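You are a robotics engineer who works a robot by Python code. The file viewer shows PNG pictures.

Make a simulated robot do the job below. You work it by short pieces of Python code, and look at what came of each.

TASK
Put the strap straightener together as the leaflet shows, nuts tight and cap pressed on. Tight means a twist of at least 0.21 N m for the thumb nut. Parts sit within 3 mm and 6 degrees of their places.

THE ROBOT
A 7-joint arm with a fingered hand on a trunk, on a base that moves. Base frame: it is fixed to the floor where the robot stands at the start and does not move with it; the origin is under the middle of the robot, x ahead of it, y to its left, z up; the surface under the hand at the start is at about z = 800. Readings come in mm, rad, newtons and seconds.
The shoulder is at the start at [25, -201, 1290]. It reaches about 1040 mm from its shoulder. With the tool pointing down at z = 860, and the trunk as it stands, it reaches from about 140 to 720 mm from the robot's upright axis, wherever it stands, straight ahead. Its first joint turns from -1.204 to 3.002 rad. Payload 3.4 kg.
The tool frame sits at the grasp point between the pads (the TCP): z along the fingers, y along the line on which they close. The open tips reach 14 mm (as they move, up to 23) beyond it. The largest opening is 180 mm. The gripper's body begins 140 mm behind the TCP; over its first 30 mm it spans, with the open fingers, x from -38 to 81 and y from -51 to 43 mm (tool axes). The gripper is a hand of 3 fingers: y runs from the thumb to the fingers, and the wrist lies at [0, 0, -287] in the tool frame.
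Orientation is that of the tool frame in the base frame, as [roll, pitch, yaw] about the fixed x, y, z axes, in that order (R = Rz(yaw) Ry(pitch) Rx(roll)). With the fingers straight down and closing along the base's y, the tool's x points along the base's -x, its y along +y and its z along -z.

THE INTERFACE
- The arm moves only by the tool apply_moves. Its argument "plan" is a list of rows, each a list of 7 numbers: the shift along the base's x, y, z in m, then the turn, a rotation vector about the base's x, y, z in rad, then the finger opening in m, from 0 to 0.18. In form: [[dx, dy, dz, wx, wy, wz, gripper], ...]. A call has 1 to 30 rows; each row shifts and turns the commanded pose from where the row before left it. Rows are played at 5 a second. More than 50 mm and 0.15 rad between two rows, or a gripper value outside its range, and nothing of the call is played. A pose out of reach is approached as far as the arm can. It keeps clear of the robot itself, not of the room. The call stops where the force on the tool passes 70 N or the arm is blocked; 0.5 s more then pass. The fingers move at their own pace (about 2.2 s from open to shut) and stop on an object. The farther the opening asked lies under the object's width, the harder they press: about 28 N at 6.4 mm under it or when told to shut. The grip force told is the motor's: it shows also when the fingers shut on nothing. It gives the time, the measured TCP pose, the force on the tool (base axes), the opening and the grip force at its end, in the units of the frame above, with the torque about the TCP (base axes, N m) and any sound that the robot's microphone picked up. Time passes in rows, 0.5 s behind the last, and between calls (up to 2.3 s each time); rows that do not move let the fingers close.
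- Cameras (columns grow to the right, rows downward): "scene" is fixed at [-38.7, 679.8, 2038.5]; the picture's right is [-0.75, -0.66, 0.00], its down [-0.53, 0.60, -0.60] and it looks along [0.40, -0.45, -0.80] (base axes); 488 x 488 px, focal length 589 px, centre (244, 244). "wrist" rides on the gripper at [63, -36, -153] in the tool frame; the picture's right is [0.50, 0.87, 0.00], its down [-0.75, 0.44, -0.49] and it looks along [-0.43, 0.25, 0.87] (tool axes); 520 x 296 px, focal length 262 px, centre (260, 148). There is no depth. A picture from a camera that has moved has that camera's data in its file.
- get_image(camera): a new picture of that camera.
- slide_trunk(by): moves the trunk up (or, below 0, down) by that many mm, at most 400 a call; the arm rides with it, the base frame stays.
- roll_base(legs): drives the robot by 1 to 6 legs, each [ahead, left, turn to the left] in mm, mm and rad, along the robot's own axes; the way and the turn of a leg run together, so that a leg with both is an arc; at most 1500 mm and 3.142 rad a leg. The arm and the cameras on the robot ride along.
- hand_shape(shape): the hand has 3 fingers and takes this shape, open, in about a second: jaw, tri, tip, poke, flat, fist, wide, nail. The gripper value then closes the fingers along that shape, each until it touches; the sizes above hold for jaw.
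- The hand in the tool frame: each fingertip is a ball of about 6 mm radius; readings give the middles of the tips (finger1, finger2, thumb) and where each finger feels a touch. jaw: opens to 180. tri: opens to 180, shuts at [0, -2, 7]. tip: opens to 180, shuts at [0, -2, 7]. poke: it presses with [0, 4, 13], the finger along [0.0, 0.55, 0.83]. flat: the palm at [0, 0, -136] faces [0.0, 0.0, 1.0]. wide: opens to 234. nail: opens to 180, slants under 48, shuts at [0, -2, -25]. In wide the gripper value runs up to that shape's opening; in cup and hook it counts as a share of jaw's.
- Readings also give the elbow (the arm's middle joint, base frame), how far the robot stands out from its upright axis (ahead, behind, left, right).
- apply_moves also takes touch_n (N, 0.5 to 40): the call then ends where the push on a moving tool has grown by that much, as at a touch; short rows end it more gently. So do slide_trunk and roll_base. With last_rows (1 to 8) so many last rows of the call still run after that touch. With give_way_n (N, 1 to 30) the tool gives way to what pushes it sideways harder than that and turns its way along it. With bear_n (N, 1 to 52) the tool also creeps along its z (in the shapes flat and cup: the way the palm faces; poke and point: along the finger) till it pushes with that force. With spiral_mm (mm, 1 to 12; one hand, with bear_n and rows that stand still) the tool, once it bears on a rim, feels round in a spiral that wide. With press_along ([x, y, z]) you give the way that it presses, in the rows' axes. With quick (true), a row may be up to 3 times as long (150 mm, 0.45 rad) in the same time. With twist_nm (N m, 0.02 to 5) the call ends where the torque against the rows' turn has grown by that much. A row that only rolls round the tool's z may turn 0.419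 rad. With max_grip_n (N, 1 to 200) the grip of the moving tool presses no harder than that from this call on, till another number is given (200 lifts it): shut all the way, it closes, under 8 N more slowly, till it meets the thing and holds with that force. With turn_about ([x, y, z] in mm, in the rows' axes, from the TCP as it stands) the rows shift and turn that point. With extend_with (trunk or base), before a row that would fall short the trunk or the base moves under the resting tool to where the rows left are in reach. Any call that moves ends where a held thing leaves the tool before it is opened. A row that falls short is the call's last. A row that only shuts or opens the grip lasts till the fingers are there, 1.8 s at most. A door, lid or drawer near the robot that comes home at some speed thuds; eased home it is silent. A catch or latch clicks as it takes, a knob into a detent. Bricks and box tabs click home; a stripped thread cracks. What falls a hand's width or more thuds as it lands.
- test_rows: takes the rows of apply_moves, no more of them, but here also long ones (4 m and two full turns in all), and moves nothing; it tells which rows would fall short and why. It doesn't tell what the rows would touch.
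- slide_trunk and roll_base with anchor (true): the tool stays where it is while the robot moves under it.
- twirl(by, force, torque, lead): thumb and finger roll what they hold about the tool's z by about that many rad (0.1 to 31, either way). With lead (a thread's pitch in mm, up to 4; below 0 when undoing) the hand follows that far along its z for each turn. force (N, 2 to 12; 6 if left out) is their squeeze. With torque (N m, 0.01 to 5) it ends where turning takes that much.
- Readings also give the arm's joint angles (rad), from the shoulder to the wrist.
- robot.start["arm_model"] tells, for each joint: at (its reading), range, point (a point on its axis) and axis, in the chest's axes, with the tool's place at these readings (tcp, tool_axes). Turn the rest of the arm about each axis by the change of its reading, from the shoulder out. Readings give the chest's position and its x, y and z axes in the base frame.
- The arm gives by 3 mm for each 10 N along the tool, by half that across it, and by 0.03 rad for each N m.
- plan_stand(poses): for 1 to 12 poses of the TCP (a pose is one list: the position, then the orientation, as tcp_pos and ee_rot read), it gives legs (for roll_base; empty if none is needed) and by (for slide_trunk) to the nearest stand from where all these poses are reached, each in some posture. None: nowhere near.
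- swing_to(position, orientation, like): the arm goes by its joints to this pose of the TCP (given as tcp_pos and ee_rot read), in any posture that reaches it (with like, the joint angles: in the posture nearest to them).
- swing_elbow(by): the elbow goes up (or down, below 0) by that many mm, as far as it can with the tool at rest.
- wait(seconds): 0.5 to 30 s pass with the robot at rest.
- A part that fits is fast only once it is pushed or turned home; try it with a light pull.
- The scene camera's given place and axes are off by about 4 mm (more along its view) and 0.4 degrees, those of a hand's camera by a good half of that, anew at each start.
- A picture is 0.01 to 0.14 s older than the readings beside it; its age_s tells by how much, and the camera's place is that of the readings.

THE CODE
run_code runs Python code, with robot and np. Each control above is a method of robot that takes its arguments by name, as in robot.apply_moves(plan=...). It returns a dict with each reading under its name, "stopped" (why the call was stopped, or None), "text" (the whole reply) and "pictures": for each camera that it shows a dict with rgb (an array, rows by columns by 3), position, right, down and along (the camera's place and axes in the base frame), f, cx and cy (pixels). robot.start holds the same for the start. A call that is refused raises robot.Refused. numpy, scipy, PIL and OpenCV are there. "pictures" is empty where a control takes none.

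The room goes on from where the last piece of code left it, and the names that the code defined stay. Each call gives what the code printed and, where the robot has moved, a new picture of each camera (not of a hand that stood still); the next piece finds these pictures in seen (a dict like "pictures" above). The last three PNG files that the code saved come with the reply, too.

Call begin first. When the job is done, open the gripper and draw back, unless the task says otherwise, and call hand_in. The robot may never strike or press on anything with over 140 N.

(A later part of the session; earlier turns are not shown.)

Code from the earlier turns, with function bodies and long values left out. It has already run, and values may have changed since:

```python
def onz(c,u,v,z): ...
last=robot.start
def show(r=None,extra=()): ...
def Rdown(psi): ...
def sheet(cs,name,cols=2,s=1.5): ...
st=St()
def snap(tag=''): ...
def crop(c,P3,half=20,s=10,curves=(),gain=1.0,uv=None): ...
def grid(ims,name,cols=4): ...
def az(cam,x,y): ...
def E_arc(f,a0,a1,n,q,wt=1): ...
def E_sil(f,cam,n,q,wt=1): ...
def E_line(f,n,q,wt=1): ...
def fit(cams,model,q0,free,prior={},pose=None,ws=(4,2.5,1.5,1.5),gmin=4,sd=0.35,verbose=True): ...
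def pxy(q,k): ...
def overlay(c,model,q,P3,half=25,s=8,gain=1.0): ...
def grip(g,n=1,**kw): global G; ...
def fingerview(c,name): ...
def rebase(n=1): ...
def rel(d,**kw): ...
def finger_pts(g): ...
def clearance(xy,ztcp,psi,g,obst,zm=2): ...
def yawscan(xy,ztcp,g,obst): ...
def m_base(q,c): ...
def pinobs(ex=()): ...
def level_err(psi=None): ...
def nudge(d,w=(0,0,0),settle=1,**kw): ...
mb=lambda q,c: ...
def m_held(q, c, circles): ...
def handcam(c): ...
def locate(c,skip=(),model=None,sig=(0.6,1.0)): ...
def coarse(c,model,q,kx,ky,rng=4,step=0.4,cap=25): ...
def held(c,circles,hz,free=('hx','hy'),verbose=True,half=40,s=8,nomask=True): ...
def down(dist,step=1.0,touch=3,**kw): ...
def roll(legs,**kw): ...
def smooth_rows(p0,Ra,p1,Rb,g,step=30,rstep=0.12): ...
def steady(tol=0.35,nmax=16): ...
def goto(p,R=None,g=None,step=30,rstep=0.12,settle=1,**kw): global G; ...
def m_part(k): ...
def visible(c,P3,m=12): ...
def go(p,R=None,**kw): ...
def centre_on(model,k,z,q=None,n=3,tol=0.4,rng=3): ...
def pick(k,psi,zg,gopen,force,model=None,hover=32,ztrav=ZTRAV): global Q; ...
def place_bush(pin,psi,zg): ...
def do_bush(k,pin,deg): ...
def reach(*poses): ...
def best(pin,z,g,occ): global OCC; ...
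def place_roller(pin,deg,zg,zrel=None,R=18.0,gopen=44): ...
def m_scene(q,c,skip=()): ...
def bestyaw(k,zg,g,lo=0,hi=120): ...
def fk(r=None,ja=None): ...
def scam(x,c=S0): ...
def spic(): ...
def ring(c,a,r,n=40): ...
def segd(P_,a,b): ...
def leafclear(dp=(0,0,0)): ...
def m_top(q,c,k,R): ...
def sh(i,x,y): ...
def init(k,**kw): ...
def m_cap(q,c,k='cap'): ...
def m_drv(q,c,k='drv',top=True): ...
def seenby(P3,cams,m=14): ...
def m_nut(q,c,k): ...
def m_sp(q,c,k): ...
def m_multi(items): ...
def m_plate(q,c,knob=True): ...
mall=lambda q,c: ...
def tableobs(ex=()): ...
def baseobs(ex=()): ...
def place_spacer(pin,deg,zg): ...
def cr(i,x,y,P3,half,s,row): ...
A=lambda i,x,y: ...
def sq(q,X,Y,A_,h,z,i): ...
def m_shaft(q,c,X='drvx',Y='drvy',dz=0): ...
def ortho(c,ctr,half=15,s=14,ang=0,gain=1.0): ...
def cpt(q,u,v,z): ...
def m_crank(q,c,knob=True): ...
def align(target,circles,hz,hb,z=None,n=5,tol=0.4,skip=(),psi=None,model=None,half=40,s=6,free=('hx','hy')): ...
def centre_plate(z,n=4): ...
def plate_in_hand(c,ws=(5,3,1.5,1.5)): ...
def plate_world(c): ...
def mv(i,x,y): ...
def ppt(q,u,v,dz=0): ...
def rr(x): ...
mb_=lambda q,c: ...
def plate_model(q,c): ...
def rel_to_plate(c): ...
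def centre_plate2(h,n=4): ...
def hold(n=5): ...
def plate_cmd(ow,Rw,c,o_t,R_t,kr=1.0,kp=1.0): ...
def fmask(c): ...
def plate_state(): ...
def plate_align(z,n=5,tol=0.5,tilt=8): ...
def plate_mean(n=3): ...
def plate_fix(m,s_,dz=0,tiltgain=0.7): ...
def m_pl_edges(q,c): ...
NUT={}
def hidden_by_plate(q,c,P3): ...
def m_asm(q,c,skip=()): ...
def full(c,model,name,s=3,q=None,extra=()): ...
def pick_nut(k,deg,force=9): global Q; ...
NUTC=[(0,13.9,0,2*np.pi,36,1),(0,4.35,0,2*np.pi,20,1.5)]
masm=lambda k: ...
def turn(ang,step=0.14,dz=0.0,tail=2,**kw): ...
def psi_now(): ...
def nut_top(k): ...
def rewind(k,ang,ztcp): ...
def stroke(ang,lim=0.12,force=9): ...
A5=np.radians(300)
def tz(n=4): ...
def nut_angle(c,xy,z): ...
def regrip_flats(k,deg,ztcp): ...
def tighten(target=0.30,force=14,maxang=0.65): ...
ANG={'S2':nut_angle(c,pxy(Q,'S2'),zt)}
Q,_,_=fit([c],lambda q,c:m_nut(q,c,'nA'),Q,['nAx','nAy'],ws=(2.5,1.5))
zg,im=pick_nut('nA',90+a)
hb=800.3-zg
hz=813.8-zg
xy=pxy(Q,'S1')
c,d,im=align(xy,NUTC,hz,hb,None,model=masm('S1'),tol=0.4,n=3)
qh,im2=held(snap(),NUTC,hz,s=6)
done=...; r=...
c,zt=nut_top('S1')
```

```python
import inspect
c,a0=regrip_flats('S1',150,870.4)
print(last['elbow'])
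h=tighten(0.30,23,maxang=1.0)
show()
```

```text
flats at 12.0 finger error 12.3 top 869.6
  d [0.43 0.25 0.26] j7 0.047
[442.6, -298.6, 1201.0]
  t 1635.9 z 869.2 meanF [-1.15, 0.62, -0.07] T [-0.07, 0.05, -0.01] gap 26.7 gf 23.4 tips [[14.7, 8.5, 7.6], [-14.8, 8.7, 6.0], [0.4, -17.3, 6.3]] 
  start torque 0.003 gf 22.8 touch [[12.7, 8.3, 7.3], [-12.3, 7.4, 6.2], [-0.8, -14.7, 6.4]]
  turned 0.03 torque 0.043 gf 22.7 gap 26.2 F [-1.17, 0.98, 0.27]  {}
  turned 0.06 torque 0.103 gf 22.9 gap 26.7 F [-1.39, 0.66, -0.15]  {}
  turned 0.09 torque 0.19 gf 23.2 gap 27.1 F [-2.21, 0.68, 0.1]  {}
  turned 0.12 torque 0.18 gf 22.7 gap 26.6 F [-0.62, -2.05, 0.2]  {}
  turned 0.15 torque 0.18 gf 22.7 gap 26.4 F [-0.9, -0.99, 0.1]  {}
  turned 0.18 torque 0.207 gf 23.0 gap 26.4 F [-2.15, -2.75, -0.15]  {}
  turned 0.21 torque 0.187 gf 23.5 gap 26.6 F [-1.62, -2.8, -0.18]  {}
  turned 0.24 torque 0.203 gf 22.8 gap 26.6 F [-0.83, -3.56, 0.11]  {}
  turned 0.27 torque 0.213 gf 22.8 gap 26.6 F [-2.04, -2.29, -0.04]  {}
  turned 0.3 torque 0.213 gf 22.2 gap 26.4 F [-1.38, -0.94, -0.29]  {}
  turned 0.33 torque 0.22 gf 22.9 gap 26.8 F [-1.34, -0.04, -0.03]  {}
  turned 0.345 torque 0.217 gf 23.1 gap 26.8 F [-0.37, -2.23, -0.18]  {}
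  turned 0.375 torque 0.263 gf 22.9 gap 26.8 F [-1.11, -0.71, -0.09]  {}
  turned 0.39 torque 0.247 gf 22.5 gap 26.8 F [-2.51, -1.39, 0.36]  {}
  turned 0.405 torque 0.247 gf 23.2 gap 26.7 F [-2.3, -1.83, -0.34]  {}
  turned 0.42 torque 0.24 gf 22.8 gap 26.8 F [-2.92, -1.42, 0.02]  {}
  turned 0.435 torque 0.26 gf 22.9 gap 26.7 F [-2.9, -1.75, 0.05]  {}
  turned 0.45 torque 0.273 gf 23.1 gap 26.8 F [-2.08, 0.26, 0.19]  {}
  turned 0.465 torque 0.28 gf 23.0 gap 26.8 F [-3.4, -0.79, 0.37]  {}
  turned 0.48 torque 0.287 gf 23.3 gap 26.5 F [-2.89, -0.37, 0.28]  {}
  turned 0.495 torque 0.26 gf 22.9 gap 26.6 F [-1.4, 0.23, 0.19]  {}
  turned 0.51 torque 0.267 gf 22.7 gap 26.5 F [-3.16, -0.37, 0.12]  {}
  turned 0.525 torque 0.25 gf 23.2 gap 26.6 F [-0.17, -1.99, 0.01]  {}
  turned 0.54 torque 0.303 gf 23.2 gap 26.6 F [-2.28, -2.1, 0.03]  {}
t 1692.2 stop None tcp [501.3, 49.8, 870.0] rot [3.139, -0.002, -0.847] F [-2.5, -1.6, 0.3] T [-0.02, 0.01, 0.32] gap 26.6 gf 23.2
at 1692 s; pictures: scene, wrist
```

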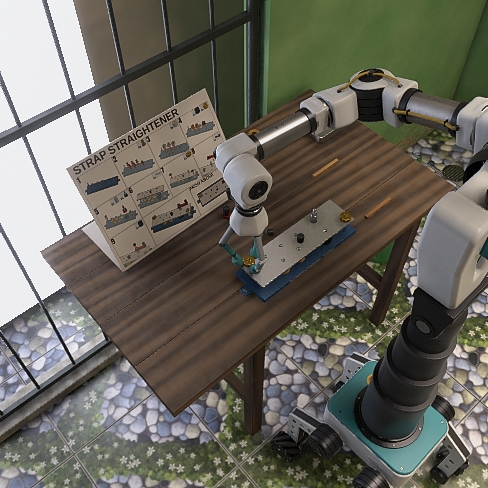

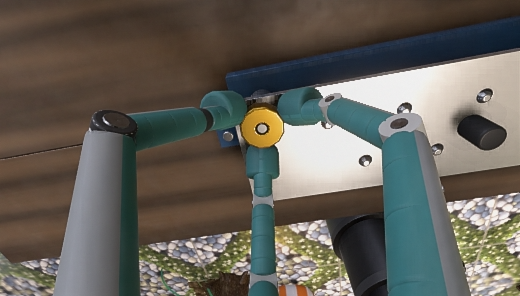

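```python
print('mean torque',tz(10))
grip(38,3,max_grip_n=9);NUT['S1']=True
print('zero',tz(6))
rebase()
c,zt=nut_top('S1');a=nut_angle(c,pxy(Q,'S1'),zt);print('flats',np.degrees(a),'top',zt, 'expected if followed',(np.degrees(a0-0.54))%30)
ANG['S1']=a
go(st.p+[0,0,90]);show(extra=('elbow','joint angles'))
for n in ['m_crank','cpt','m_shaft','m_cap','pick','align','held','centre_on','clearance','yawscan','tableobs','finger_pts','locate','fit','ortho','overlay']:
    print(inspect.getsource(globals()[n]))
```

```text
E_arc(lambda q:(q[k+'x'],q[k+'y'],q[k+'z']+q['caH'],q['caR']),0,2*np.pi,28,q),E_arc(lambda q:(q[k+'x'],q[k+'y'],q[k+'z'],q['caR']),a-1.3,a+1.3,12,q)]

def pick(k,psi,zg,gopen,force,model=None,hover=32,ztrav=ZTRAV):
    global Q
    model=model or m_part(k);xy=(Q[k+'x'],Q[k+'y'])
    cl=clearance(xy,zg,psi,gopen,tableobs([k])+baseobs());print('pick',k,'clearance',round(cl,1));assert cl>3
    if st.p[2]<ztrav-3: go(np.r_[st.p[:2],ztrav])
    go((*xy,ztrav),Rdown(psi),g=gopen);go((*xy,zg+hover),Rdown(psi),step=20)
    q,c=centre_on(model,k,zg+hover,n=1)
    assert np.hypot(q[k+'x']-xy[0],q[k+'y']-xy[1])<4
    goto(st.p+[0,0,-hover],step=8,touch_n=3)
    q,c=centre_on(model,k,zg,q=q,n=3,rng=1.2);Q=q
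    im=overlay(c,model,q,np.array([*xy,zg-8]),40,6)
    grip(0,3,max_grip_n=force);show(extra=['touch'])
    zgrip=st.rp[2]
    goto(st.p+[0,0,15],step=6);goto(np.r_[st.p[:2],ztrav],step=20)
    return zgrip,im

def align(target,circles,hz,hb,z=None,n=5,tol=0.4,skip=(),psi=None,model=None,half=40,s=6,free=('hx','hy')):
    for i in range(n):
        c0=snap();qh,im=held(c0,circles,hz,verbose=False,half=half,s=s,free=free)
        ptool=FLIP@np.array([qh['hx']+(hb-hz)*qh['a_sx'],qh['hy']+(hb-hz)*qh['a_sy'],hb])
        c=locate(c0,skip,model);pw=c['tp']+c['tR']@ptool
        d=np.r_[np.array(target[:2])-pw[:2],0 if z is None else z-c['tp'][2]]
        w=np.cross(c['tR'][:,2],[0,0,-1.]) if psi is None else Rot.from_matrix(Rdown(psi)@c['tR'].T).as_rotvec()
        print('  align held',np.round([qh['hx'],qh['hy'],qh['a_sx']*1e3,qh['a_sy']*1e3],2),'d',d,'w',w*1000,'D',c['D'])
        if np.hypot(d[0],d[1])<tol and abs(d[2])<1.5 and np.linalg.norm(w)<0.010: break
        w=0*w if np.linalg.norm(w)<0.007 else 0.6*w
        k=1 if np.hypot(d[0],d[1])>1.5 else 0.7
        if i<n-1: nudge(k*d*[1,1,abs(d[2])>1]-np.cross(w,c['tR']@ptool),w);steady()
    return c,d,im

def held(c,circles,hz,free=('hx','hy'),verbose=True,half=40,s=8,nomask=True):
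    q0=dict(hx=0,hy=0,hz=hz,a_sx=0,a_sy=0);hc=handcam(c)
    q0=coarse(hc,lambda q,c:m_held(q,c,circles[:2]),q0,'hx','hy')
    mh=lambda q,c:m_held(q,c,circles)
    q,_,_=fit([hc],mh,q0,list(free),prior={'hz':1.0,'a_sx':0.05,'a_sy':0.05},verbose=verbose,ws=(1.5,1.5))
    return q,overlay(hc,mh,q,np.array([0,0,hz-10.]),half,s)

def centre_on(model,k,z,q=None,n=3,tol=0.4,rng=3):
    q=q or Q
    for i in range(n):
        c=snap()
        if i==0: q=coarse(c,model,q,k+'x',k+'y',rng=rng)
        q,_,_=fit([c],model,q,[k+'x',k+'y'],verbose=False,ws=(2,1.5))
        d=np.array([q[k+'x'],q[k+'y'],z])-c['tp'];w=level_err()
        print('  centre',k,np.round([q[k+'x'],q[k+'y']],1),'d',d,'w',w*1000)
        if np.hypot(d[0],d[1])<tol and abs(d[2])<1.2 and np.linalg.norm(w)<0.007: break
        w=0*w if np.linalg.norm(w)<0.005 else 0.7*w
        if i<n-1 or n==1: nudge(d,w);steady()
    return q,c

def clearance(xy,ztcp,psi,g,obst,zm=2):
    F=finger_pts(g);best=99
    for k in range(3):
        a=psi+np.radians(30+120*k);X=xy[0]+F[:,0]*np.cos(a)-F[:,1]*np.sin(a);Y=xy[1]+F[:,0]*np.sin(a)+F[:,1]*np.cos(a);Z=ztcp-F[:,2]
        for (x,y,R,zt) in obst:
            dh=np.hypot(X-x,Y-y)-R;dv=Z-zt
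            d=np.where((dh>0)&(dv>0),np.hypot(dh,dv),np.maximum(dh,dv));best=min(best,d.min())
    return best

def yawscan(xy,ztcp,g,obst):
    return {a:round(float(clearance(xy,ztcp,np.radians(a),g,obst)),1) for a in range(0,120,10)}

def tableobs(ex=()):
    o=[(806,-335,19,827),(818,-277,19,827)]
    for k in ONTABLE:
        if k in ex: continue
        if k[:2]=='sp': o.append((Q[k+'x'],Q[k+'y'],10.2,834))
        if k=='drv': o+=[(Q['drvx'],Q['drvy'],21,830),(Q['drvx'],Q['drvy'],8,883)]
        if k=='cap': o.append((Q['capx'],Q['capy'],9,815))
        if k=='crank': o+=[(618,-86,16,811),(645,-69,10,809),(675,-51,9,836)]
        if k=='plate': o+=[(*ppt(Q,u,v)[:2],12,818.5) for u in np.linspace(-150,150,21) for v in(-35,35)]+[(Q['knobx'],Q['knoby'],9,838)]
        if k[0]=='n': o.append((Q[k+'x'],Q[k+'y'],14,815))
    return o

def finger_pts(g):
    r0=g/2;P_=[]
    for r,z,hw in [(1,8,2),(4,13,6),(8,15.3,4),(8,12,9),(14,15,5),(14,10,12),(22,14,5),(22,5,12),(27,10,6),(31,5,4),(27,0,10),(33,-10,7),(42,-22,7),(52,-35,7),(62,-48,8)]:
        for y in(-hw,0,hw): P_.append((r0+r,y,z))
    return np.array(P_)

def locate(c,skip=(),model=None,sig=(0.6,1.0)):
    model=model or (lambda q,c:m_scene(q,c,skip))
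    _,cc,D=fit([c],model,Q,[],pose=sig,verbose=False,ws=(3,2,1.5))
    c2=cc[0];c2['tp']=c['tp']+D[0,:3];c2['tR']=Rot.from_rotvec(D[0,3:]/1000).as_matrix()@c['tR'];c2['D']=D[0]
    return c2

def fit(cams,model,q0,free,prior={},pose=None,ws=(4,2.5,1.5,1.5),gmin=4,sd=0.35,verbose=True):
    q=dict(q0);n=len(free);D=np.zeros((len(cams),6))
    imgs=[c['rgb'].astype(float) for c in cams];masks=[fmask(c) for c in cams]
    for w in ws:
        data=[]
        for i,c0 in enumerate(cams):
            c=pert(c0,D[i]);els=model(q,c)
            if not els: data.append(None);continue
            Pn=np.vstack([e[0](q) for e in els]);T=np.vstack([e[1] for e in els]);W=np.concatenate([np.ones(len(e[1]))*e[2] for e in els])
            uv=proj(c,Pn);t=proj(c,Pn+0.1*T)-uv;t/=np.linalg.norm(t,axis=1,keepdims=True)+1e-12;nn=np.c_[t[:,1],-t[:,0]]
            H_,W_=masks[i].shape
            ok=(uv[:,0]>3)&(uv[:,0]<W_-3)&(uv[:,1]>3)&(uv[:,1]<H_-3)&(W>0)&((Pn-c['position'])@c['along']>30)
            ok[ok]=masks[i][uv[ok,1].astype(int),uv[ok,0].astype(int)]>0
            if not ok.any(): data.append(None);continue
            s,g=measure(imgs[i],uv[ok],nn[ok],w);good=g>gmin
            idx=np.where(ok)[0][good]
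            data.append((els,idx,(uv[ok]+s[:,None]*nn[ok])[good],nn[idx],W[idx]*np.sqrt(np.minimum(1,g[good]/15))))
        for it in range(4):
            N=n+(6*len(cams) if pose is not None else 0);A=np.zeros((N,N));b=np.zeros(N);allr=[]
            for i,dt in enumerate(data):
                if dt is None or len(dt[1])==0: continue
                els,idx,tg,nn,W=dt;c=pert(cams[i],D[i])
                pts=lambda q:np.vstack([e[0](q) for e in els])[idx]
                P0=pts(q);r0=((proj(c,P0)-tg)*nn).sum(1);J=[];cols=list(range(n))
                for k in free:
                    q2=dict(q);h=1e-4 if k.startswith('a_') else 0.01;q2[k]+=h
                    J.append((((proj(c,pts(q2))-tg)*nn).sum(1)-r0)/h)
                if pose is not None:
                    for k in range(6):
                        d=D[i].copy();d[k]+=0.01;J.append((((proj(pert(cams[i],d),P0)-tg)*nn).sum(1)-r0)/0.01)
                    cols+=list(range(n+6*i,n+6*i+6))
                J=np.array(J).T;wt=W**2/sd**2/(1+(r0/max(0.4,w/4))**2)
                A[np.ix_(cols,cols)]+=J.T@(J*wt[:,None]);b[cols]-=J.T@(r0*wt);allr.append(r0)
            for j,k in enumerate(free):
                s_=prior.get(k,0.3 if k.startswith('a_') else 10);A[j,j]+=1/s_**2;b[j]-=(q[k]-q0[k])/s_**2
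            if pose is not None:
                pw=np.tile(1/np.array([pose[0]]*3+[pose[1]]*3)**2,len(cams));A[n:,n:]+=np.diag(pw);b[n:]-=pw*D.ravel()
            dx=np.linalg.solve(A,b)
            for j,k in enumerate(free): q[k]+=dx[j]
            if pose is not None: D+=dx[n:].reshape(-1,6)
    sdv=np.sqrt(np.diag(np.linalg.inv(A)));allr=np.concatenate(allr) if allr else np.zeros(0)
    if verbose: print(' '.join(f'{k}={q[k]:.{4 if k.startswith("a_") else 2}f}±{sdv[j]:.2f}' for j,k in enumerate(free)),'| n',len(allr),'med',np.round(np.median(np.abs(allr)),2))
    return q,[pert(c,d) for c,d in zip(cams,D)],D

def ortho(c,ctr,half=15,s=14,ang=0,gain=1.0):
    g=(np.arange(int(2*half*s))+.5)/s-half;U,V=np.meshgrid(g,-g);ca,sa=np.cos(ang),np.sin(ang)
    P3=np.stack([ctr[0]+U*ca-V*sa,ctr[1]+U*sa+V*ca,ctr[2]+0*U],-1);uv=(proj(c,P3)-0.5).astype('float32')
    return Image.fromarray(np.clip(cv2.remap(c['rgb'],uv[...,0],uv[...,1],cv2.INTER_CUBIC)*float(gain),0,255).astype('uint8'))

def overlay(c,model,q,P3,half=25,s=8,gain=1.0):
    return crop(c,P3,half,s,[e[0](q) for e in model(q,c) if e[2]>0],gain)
at 1705 s; pictures: scene, wrist
```

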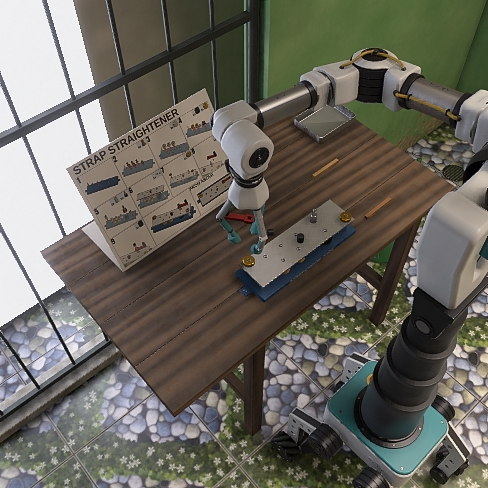

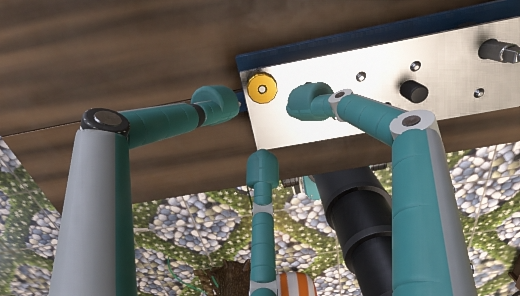

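```python
print('flats',np.degrees(a),'top',zt,'before',np.degrees(a0));show(extra=('elbow','joint angles'))
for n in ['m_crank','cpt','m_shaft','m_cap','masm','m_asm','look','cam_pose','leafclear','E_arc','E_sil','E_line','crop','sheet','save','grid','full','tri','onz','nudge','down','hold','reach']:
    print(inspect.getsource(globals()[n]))
print({k:round(float(v),2) for k,v in Q.items() if k.startswith(('cr','a_cr','ca','drv','sh','dr'))})
```

```text
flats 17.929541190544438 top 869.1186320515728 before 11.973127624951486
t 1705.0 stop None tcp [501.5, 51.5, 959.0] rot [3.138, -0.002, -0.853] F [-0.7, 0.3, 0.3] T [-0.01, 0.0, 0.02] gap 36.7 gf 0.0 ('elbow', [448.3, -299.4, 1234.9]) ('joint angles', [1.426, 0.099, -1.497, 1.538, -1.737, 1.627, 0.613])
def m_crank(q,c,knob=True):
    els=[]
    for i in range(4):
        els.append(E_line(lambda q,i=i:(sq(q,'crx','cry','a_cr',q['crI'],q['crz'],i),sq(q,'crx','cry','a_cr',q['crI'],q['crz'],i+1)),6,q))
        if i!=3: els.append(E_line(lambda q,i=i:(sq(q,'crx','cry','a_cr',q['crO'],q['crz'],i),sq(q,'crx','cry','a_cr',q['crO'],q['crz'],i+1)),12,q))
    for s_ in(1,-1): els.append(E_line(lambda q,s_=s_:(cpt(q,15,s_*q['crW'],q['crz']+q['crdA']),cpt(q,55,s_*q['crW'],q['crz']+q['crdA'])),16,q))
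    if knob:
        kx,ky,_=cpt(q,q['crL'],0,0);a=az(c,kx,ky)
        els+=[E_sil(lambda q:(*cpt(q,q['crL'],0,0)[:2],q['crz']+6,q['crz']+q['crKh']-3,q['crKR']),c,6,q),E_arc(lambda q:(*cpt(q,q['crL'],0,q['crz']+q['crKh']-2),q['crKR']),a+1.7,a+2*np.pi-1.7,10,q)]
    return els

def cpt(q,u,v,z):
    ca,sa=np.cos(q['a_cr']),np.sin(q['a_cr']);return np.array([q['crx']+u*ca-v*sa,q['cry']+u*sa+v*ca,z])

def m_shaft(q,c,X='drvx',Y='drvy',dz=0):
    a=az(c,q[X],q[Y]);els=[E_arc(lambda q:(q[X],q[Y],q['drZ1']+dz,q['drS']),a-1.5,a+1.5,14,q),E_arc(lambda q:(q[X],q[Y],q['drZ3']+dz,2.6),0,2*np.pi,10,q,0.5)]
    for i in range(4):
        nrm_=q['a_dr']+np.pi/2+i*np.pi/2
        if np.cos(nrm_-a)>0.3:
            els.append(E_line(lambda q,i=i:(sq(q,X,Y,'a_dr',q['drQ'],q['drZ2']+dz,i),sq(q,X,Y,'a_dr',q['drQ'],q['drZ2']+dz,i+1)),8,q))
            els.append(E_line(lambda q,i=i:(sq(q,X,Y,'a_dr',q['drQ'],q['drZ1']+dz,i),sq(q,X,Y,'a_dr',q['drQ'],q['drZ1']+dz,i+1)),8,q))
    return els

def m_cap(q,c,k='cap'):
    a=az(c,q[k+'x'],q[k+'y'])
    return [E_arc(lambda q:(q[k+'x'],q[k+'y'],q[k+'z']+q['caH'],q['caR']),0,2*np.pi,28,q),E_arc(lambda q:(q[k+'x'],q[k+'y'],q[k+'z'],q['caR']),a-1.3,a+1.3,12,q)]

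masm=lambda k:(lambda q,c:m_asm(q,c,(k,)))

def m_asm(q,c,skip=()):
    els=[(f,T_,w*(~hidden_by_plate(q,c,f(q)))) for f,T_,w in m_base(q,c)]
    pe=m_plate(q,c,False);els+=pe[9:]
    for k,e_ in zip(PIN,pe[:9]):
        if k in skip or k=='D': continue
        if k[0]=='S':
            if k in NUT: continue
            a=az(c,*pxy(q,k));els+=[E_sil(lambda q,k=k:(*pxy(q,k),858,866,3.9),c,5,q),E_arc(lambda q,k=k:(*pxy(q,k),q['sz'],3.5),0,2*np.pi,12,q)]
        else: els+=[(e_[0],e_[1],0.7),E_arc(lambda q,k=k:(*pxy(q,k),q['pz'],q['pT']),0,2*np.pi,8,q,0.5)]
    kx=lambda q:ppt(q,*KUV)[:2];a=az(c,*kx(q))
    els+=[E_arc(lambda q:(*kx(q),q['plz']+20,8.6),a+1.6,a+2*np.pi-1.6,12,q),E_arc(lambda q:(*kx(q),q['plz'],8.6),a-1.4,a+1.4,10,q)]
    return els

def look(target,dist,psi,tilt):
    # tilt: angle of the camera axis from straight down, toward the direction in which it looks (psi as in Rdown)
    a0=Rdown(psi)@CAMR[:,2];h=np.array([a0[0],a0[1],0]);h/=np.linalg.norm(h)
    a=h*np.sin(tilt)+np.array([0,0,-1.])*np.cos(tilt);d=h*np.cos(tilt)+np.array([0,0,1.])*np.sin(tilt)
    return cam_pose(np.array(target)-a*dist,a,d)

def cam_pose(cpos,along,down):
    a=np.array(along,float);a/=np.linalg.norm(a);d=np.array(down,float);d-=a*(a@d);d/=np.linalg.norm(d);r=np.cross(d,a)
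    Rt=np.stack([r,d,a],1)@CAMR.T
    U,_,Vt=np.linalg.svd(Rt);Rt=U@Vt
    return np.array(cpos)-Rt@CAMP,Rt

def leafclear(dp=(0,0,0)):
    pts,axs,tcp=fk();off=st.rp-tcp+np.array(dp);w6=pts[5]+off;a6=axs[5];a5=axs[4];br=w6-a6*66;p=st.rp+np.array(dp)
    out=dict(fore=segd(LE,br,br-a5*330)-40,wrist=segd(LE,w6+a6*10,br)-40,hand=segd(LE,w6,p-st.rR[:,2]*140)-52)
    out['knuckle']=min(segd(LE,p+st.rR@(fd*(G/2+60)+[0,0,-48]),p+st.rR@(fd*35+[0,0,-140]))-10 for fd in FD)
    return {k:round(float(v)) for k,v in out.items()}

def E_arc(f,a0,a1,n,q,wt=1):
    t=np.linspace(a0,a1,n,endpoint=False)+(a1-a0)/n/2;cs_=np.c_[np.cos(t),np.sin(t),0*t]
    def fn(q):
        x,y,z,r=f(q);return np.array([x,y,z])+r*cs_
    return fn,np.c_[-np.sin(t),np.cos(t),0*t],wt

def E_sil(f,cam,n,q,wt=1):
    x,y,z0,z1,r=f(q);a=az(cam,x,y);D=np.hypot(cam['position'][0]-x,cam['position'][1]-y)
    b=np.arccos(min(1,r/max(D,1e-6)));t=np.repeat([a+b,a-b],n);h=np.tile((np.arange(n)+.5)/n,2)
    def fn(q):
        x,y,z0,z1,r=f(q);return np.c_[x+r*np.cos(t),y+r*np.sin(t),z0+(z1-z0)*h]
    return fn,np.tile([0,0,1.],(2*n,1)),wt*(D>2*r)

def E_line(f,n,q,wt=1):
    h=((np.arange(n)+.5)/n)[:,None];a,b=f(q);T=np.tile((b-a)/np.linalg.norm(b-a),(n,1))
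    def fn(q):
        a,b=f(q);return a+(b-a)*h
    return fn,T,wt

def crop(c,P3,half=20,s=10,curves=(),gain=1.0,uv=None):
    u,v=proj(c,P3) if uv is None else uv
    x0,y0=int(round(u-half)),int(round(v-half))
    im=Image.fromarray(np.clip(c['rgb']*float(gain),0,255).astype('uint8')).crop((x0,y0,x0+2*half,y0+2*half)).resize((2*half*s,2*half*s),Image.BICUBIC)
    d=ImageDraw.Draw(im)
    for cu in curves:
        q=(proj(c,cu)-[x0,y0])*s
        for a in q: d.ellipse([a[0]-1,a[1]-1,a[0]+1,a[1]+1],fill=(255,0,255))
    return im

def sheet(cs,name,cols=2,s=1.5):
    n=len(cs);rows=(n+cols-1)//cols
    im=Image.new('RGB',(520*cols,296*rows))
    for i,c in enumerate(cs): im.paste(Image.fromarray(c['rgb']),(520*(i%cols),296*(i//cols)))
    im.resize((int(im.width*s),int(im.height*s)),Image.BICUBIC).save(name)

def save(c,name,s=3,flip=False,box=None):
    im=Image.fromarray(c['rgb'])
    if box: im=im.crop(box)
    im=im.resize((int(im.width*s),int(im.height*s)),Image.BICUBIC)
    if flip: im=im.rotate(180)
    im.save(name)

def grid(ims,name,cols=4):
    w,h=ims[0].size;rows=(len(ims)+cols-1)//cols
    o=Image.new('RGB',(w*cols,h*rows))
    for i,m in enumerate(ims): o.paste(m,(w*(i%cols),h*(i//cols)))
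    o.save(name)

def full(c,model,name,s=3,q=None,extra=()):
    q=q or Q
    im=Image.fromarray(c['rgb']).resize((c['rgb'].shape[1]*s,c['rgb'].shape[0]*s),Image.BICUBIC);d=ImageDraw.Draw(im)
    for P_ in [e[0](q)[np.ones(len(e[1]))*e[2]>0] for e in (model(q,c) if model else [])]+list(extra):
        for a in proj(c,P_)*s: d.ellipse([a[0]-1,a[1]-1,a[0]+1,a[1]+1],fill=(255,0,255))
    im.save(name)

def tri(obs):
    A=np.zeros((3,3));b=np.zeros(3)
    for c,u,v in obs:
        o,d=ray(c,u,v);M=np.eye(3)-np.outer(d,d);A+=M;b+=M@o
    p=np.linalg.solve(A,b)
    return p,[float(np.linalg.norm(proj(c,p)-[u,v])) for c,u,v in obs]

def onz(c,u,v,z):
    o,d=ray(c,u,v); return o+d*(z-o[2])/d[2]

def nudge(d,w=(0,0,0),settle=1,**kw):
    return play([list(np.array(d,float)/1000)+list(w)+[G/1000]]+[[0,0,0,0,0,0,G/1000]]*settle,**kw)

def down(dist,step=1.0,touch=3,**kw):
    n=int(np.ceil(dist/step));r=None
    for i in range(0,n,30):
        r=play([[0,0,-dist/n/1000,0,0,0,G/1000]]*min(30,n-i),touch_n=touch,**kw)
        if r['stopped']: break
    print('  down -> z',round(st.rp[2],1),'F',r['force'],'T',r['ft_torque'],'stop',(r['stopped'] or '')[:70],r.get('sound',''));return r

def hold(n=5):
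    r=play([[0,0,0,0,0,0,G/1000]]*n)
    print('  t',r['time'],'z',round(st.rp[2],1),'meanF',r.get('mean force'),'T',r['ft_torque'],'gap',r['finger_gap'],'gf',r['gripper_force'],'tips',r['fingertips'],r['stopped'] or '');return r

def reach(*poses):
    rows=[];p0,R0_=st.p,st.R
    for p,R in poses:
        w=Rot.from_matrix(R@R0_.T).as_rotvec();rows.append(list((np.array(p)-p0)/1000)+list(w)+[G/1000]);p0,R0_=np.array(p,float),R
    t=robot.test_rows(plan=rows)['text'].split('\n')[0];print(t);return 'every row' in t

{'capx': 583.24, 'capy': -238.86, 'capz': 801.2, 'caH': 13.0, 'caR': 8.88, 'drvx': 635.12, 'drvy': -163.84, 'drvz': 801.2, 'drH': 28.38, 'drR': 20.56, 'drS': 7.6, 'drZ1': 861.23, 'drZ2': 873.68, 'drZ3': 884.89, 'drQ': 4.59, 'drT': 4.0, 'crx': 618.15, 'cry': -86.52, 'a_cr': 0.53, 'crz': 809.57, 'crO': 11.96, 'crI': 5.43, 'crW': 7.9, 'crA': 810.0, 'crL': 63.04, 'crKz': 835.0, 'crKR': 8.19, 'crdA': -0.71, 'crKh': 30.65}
at 1705 s; pictures: none, as the robot has not moved
```

```python
go((540,-60,965),Rdown(np.radians(120)),g=90);print(leafclear())
cs=[]
for psi_,p_ in [(120,(570,-90,925)),(60,(570,-90,925)),(0,(570,-90,925))]:
    go(p_,Rdown(np.radians(psi_)));print(leafclear(),last['elbow'],last['joint angles'][6]);cs.append(snap())
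sheet(cs,'a.png',2,1.6)
grid([ortho(c,(590,-85,805),70,4) for c in cs],'b.png',3)
```

```text
{'fore': 281, 'wrist': 281, 'hand': 272, 'knuckle': 232}
{'fore': 233, 'wrist': 233, 'hand': 237, 'knuckle': 213} [414.0, -410.3, 1224.6] 0.508
{'fore': 233, 'wrist': 233, 'hand': 236, 'knuckle': 202} [412.8, -408.4, 1211.7] 1.548
{'fore': 234, 'wrist': 234, 'hand': 237, 'knuckle': 214} [407.3, -407.1, 1193.9] 2.583
at 1717 s; pictures: scene, wrist, a.png, b.png
```

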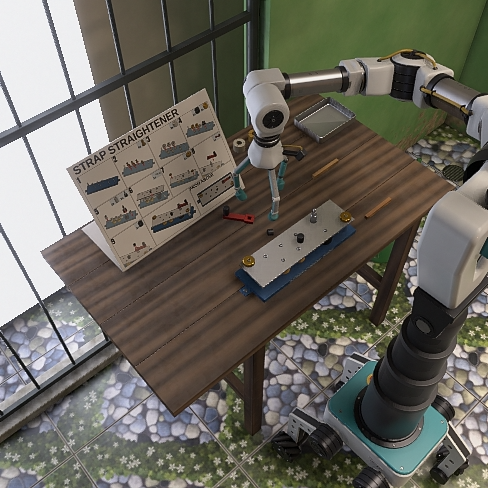

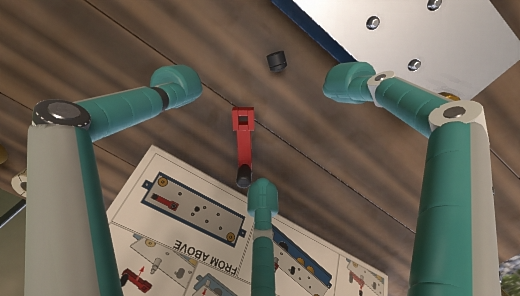

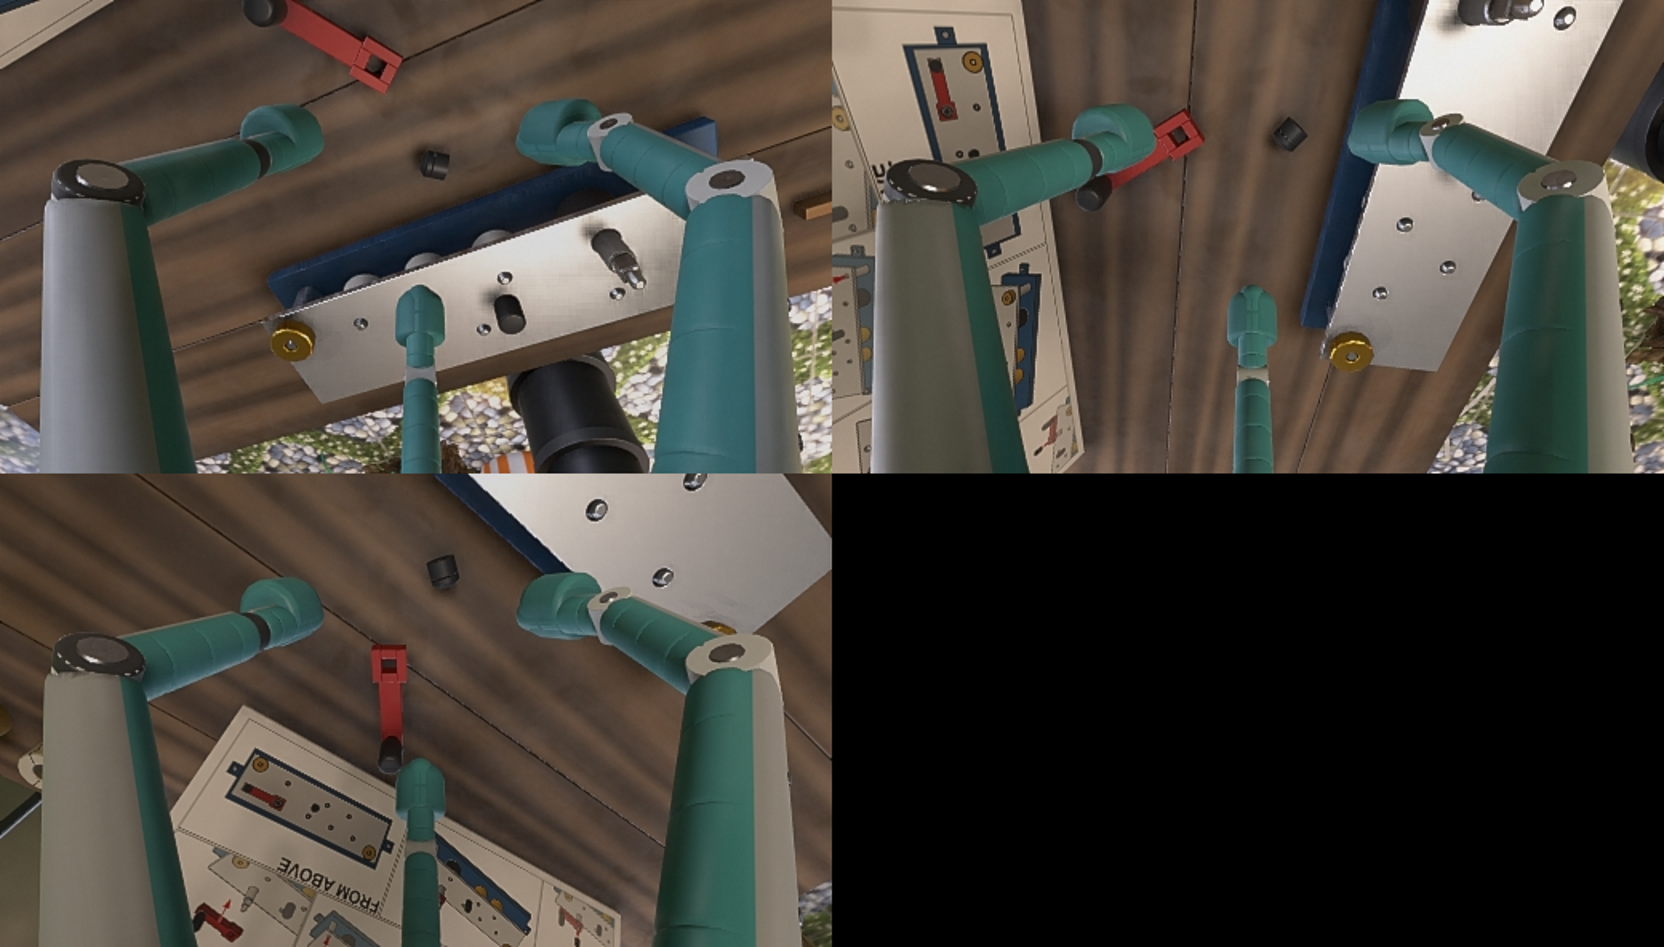

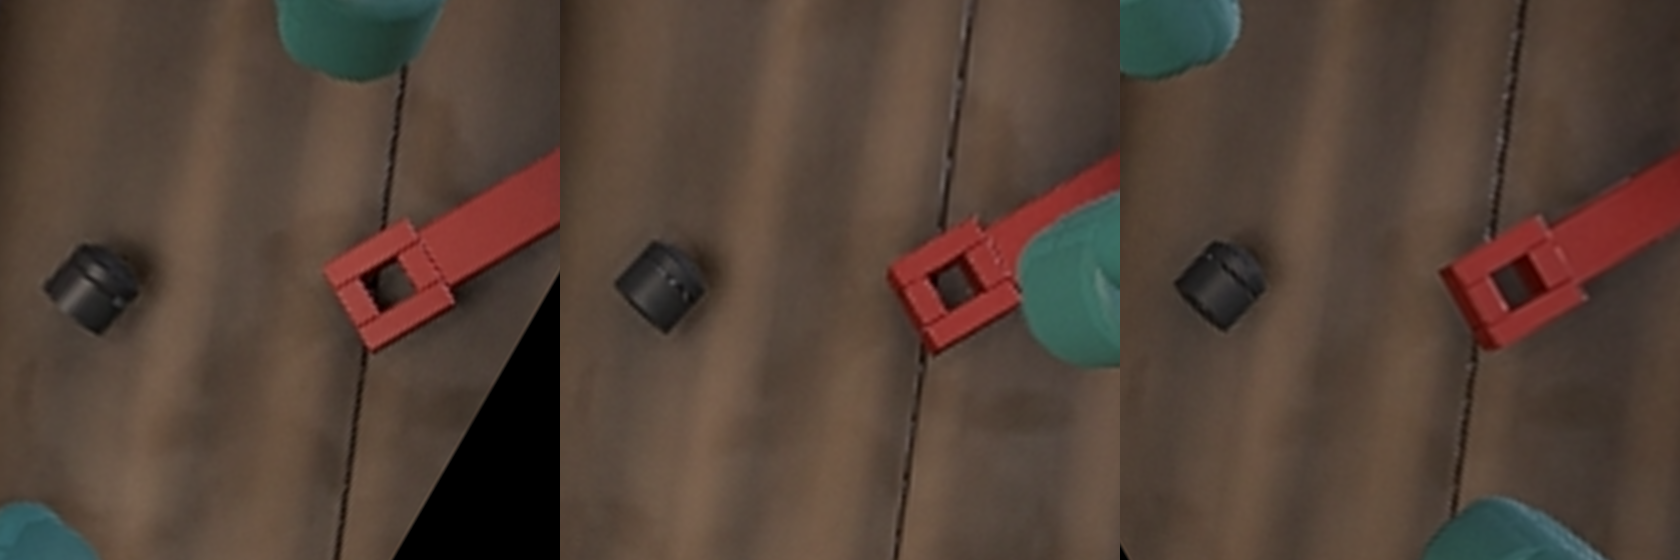

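```python
q,cc,D=fit(cs,m_crank,Q,['crx','cry','a_cr','crz','crO','crI','crL','crKh','crKR'],pose=(0.6,1.0))
CS_CAP=list(cs)
xD,yD=pxy(Q,'D');print(xD,yD)
go((560,-110,950),g=56);go((xD,yD,950),Rdown(np.radians(52)))
go((xD,yD,897),step=15)
sh=[]
for psi_ in (52,97,142,187,232):
    goto(np.array([xD,yD,897]),Rdown(np.radians(psi_)));sh.append(locate(snap(),model=masm('D')));print(sh[-1]['D'],last['elbow'])
go((xD,yD,950))
grid([crop(c,np.array([xD,yD,884.]),24,8,gain=1.2) for c in sh]+[ortho(c,(xD,yD,887.5),16,12) for c in sh],'a.png',5)
```

```text
crx=618.20±0.41 cry=-86.09±0.42 a_cr=0.5248±0.00 crz=806.61±1.23 crO=12.03±0.07 crI=5.54±0.05 crL=62.78±0.41 crKh=33.85±0.69 crKR=8.08±0.13 | n 302 med 0.13
463.5997025942247 -161.44835128253806
[ 0.01 -0.04  0.59  0.34 -0.05  0.17] [350.2, -493.7, 1187.1]
[-0.08 -0.43 -0.22 -0.26  0.02 -0.2 ] [353.3, -497.8, 1203.3]
[-0.18 -0.67  0.69 -0.18  0.11  0.63] [360.2, -499.3, 1212.2]
[-0.78  0.93  1.    0.24  0.    0.13] [362.2, -496.2, 1223.2]
[ 0.99  0.23  0.93 -0.07 -0.15  0.01] [363.1, -496.9, 1238.8]
at 1742 s; pictures: scene, wrist, a.png
```

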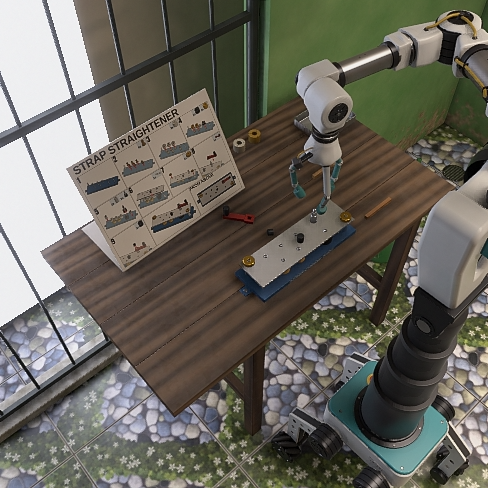

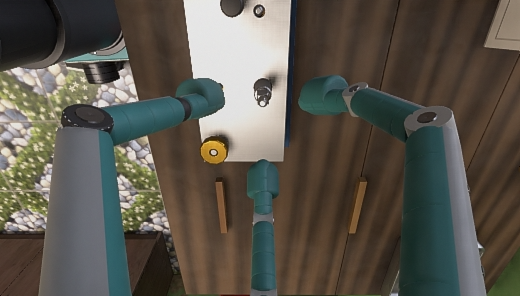

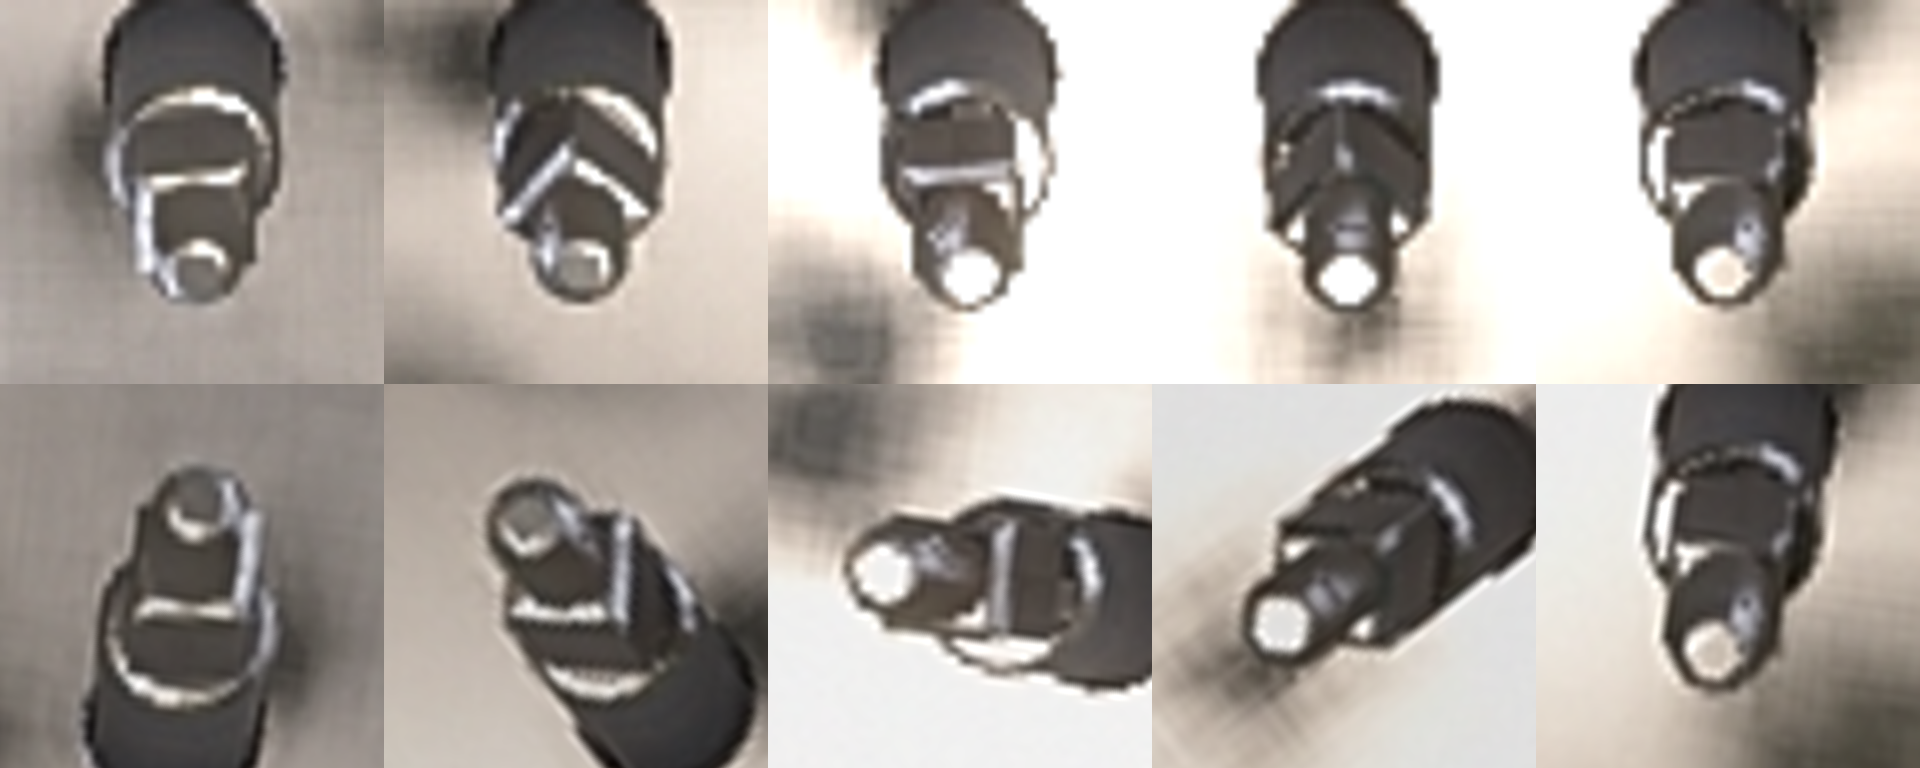

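```python
def m_sq(q,c):
    X,Y='shx','shy';a=az(c,q[X],q[Y])
    els=[E_arc(lambda q:(q[X],q[Y],q['shZ3'],q['shT0']),0,2*np.pi,14,q,1),E_arc(lambda q:(q[X],q[Y],q['shZ3']-1.5,q['shT']),a+1.7,a+2*np.pi-1.7,10,q,1),E_arc(lambda q:(q[X],q[Y],q['shZ1'],q['shS']),a-1.2,a+1.2,10,q,0.7),
         E_sil(lambda q:(q[X],q[Y],858,870,q['shR']),c,6,q)]
    cor=[sq(q,X,Y,'a_sh',q['shQ'],0,i) for i in range(4)];lat=[np.sin(np.arctan2(p[1]-q[Y],p[0]-q[X])-a) for p in cor]
    for i in range(4):
        m=(cor[i]+cor[(i+1)%4])/2;nrm_=np.arctan2(m[1]-q[Y],m[0]-q[X])
        if np.cos(nrm_-a)>0.3:
            els.append(E_line(lambda q,i=i:(sq(q,X,Y,'a_sh',q['shQ'],q['shZ2'],i)*.9+.1*sq(q,X,Y,'a_sh',q['shQ'],q['shZ2'],i+1),sq(q,X,Y,'a_sh',q['shQ'],q['shZ2'],i+1)*.9+.1*sq(q,X,Y,'a_sh',q['shQ'],q['shZ2'],i)),10,q))
    return els
q0=dict(shx=xD,shy=yD,shZ3=898.6,shT0=2.5,shT=4.0,shZ1=875,shS=7.3,shR=7.5,shQ=4.9,shZ2=886.5,a_sh=np.radians(-3))
qs,cc,D=fit(sh,m_sq,q0,list(q0),pose=(0.3,0.3),ws=(1.5,1.5,1.2),prior={k:1.5 for k in q0 if k!='a_sh'})
print(np.degrees(qs['a_sh']))
def m_capl(q,c):
    # cap lying on its side: axis direction a_cl points from the open end to the dome
    ax=lambda q:np.array([np.cos(q['a_cl']),np.sin(q['a_cl']),0]);ctr=lambda q,s:np.array([q['clx'],q['cly'],q['clz']])+ax(q)*s
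    v=c['position']-ctr(q,0);v-=ax(q)*(v@ax(q));Dd=np.linalg.norm(v);v/=Dd;b=np.arccos(q['clR']/Dd)
    side=lambda q:np.array([-np.sin(q['a_cl']),np.cos(q['a_cl']),0]);th=np.arctan2(v@side(q),v[2])
    rad=lambda q,t:np.cos(t)[...,None]*np.array([0,0,1.])+np.sin(t)[...,None]*side(q)
    els=[E_line(lambda q,t=t:(ctr(q,1.5)+q['clR']*rad(q,np.array(t)),ctr(q,q['clL']-1.5)+q['clR']*rad(q,np.array(t))),8,q) for t in(th+b,th-b)]
    for s_ in(0,1):
        t=np.linspace(th-1.2,th+1.2,14)
        els.append((lambda q,s_=s_,t=t:ctr(q,s_*q['clL'])+q['clR']*rad(q,t),rad(q,t+np.pi/2),1))
    return els
ql=dict(clx=541,cly=-92,clz=809,a_cl=np.radians(50),clR=8.9,clL=13)
ql=coarse(CS_CAP[1],m_capl,ql,'clx','cly')
ql,cc2,_=fit(CS_CAP,m_capl,ql,['clx','cly','a_cl','clR','clL'],pose=(0.6,1.0),ws=(2.5,1.5,1.5))
grid([overlay(c,m_sq,qs,np.array([xD,yD,884.]),24,8,gain=1.2) for c in cc]+[overlay(c,m_capl,ql,np.array([545,-87,809.]),16,12,gain=2.5) for c in cc2],'a.png',5)
```

```text
shx=463.69±0.16 shy=-161.35±0.14 shZ3=899.23±0.34 shT0=2.78±0.04 shT=3.85±0.06 shZ1=875.32±0.82 shS=6.81±0.25 shR=8.06±0.05 shQ=4.99±0.24 shZ2=890.24±0.73 a_sh=-0.0594±0.02 | n 283 med 0.31
-3.4034547230851824
clx=539.13±0.37 cly=-93.56±0.37 a_cl=0.8106±0.01 clR=8.83±0.05 clL=14.94±0.12 | n 130 med 0.17
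at 1742 s; pictures: a.png
```

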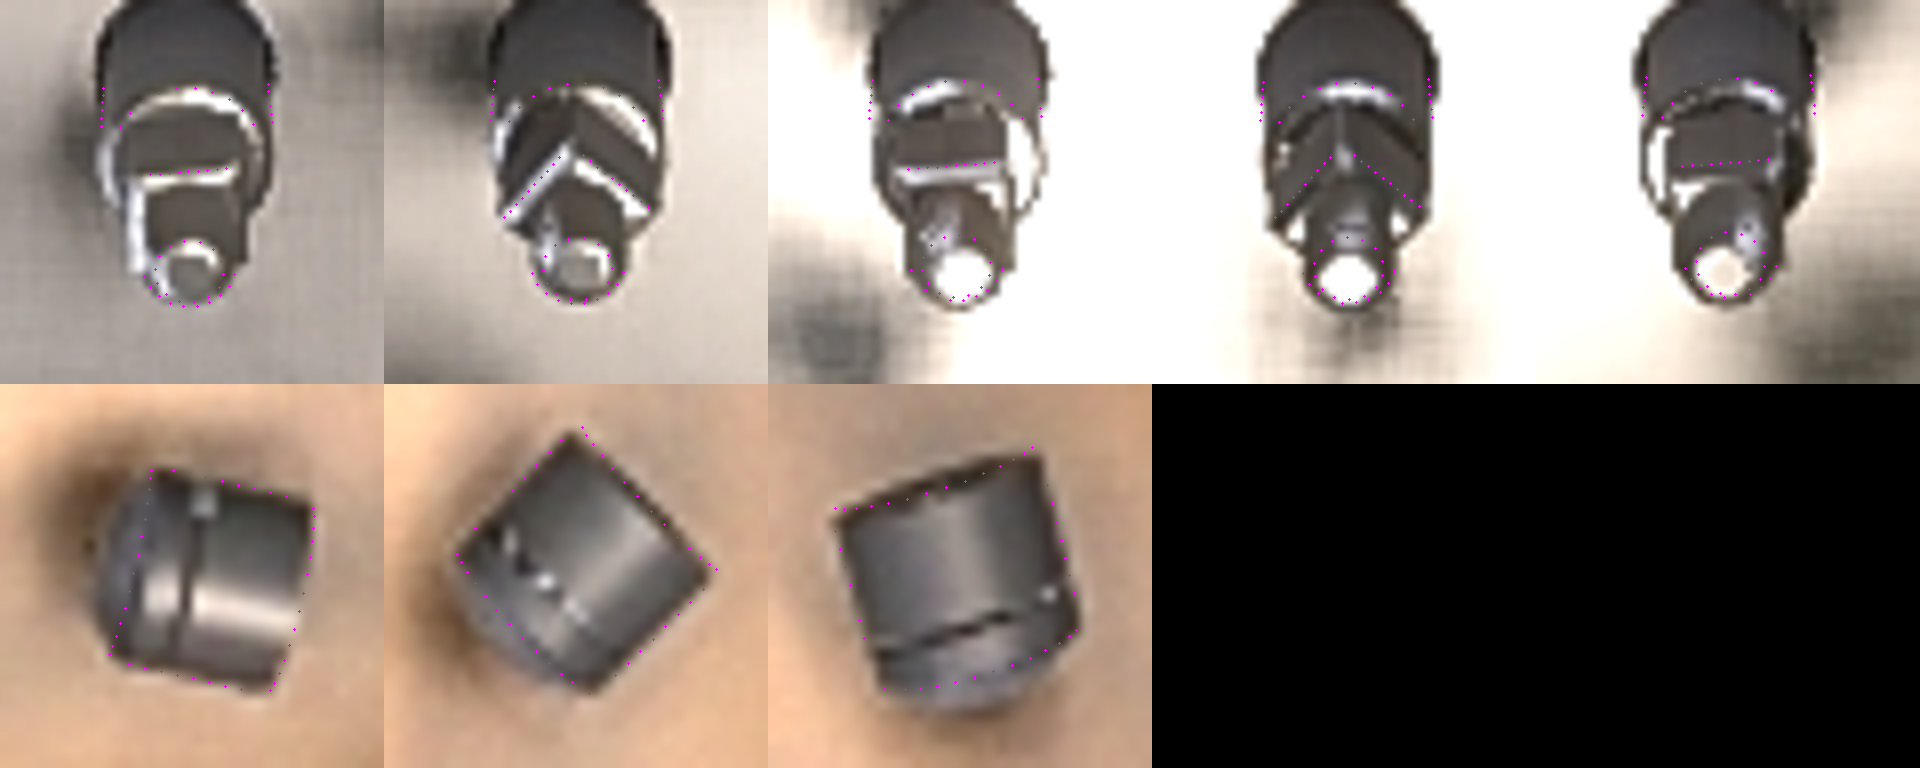

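```python
QS=dict(qs);QL=dict(ql)
q,cc,D=fit(cs,m_crank,Q,['crx','cry','a_cr'],pose=(0.6,1.0));Q.update({k:q[k] for k in('crx','cry','a_cr')})
kx,ky,_=cpt(Q,Q['crL'],0,0);print(kx,ky)
print('leaflet edge',onz(cs[2],153,145,800),onz(cs[2],60,255,800),onz(cs[2],330,262,800))
PS=np.radians(25)
go((560,-110,950),Rdown(np.radians(120)),g=34);go((620,-75,930),Rdown(PS));print(leafclear((kx-620,ky+75,836-930)))
go((kx,ky,900),step=20);go((kx,ky,868),step=12)
c=snap();q,_,_=fit([c],m_crank,Q,['crx','cry','a_cr']);print(cpt(q,q['crL'],0,0),c['tp'],leafclear())
full(c,m_crank,'a.png',3,q)
```

```text
crx=617.80±0.36 cry=-86.59±0.36 a_cr=0.5268±0.00 | n 300 med 0.15
672.2927064788084 -54.894812132687775
leaflet edge [ 704.91 -164.92  800.  ] [ 972.76 -229.36  800.  ] [771.2  153.37 800.  ]
{'fore': 107, 'wrist': 107, 'hand': 139, 'knuckle': 184}
crx=618.27±0.05 cry=-86.54±0.05 a_cr=0.5304±0.00 | n 111 med 0.25
[672.64 -54.65   0.  ] [673.3  -54.81 869.43] {'fore': 127, 'wrist': 127, 'hand': 138, 'knuckle': 170}
at 1757 s; pictures: scene, wrist, a.png
```

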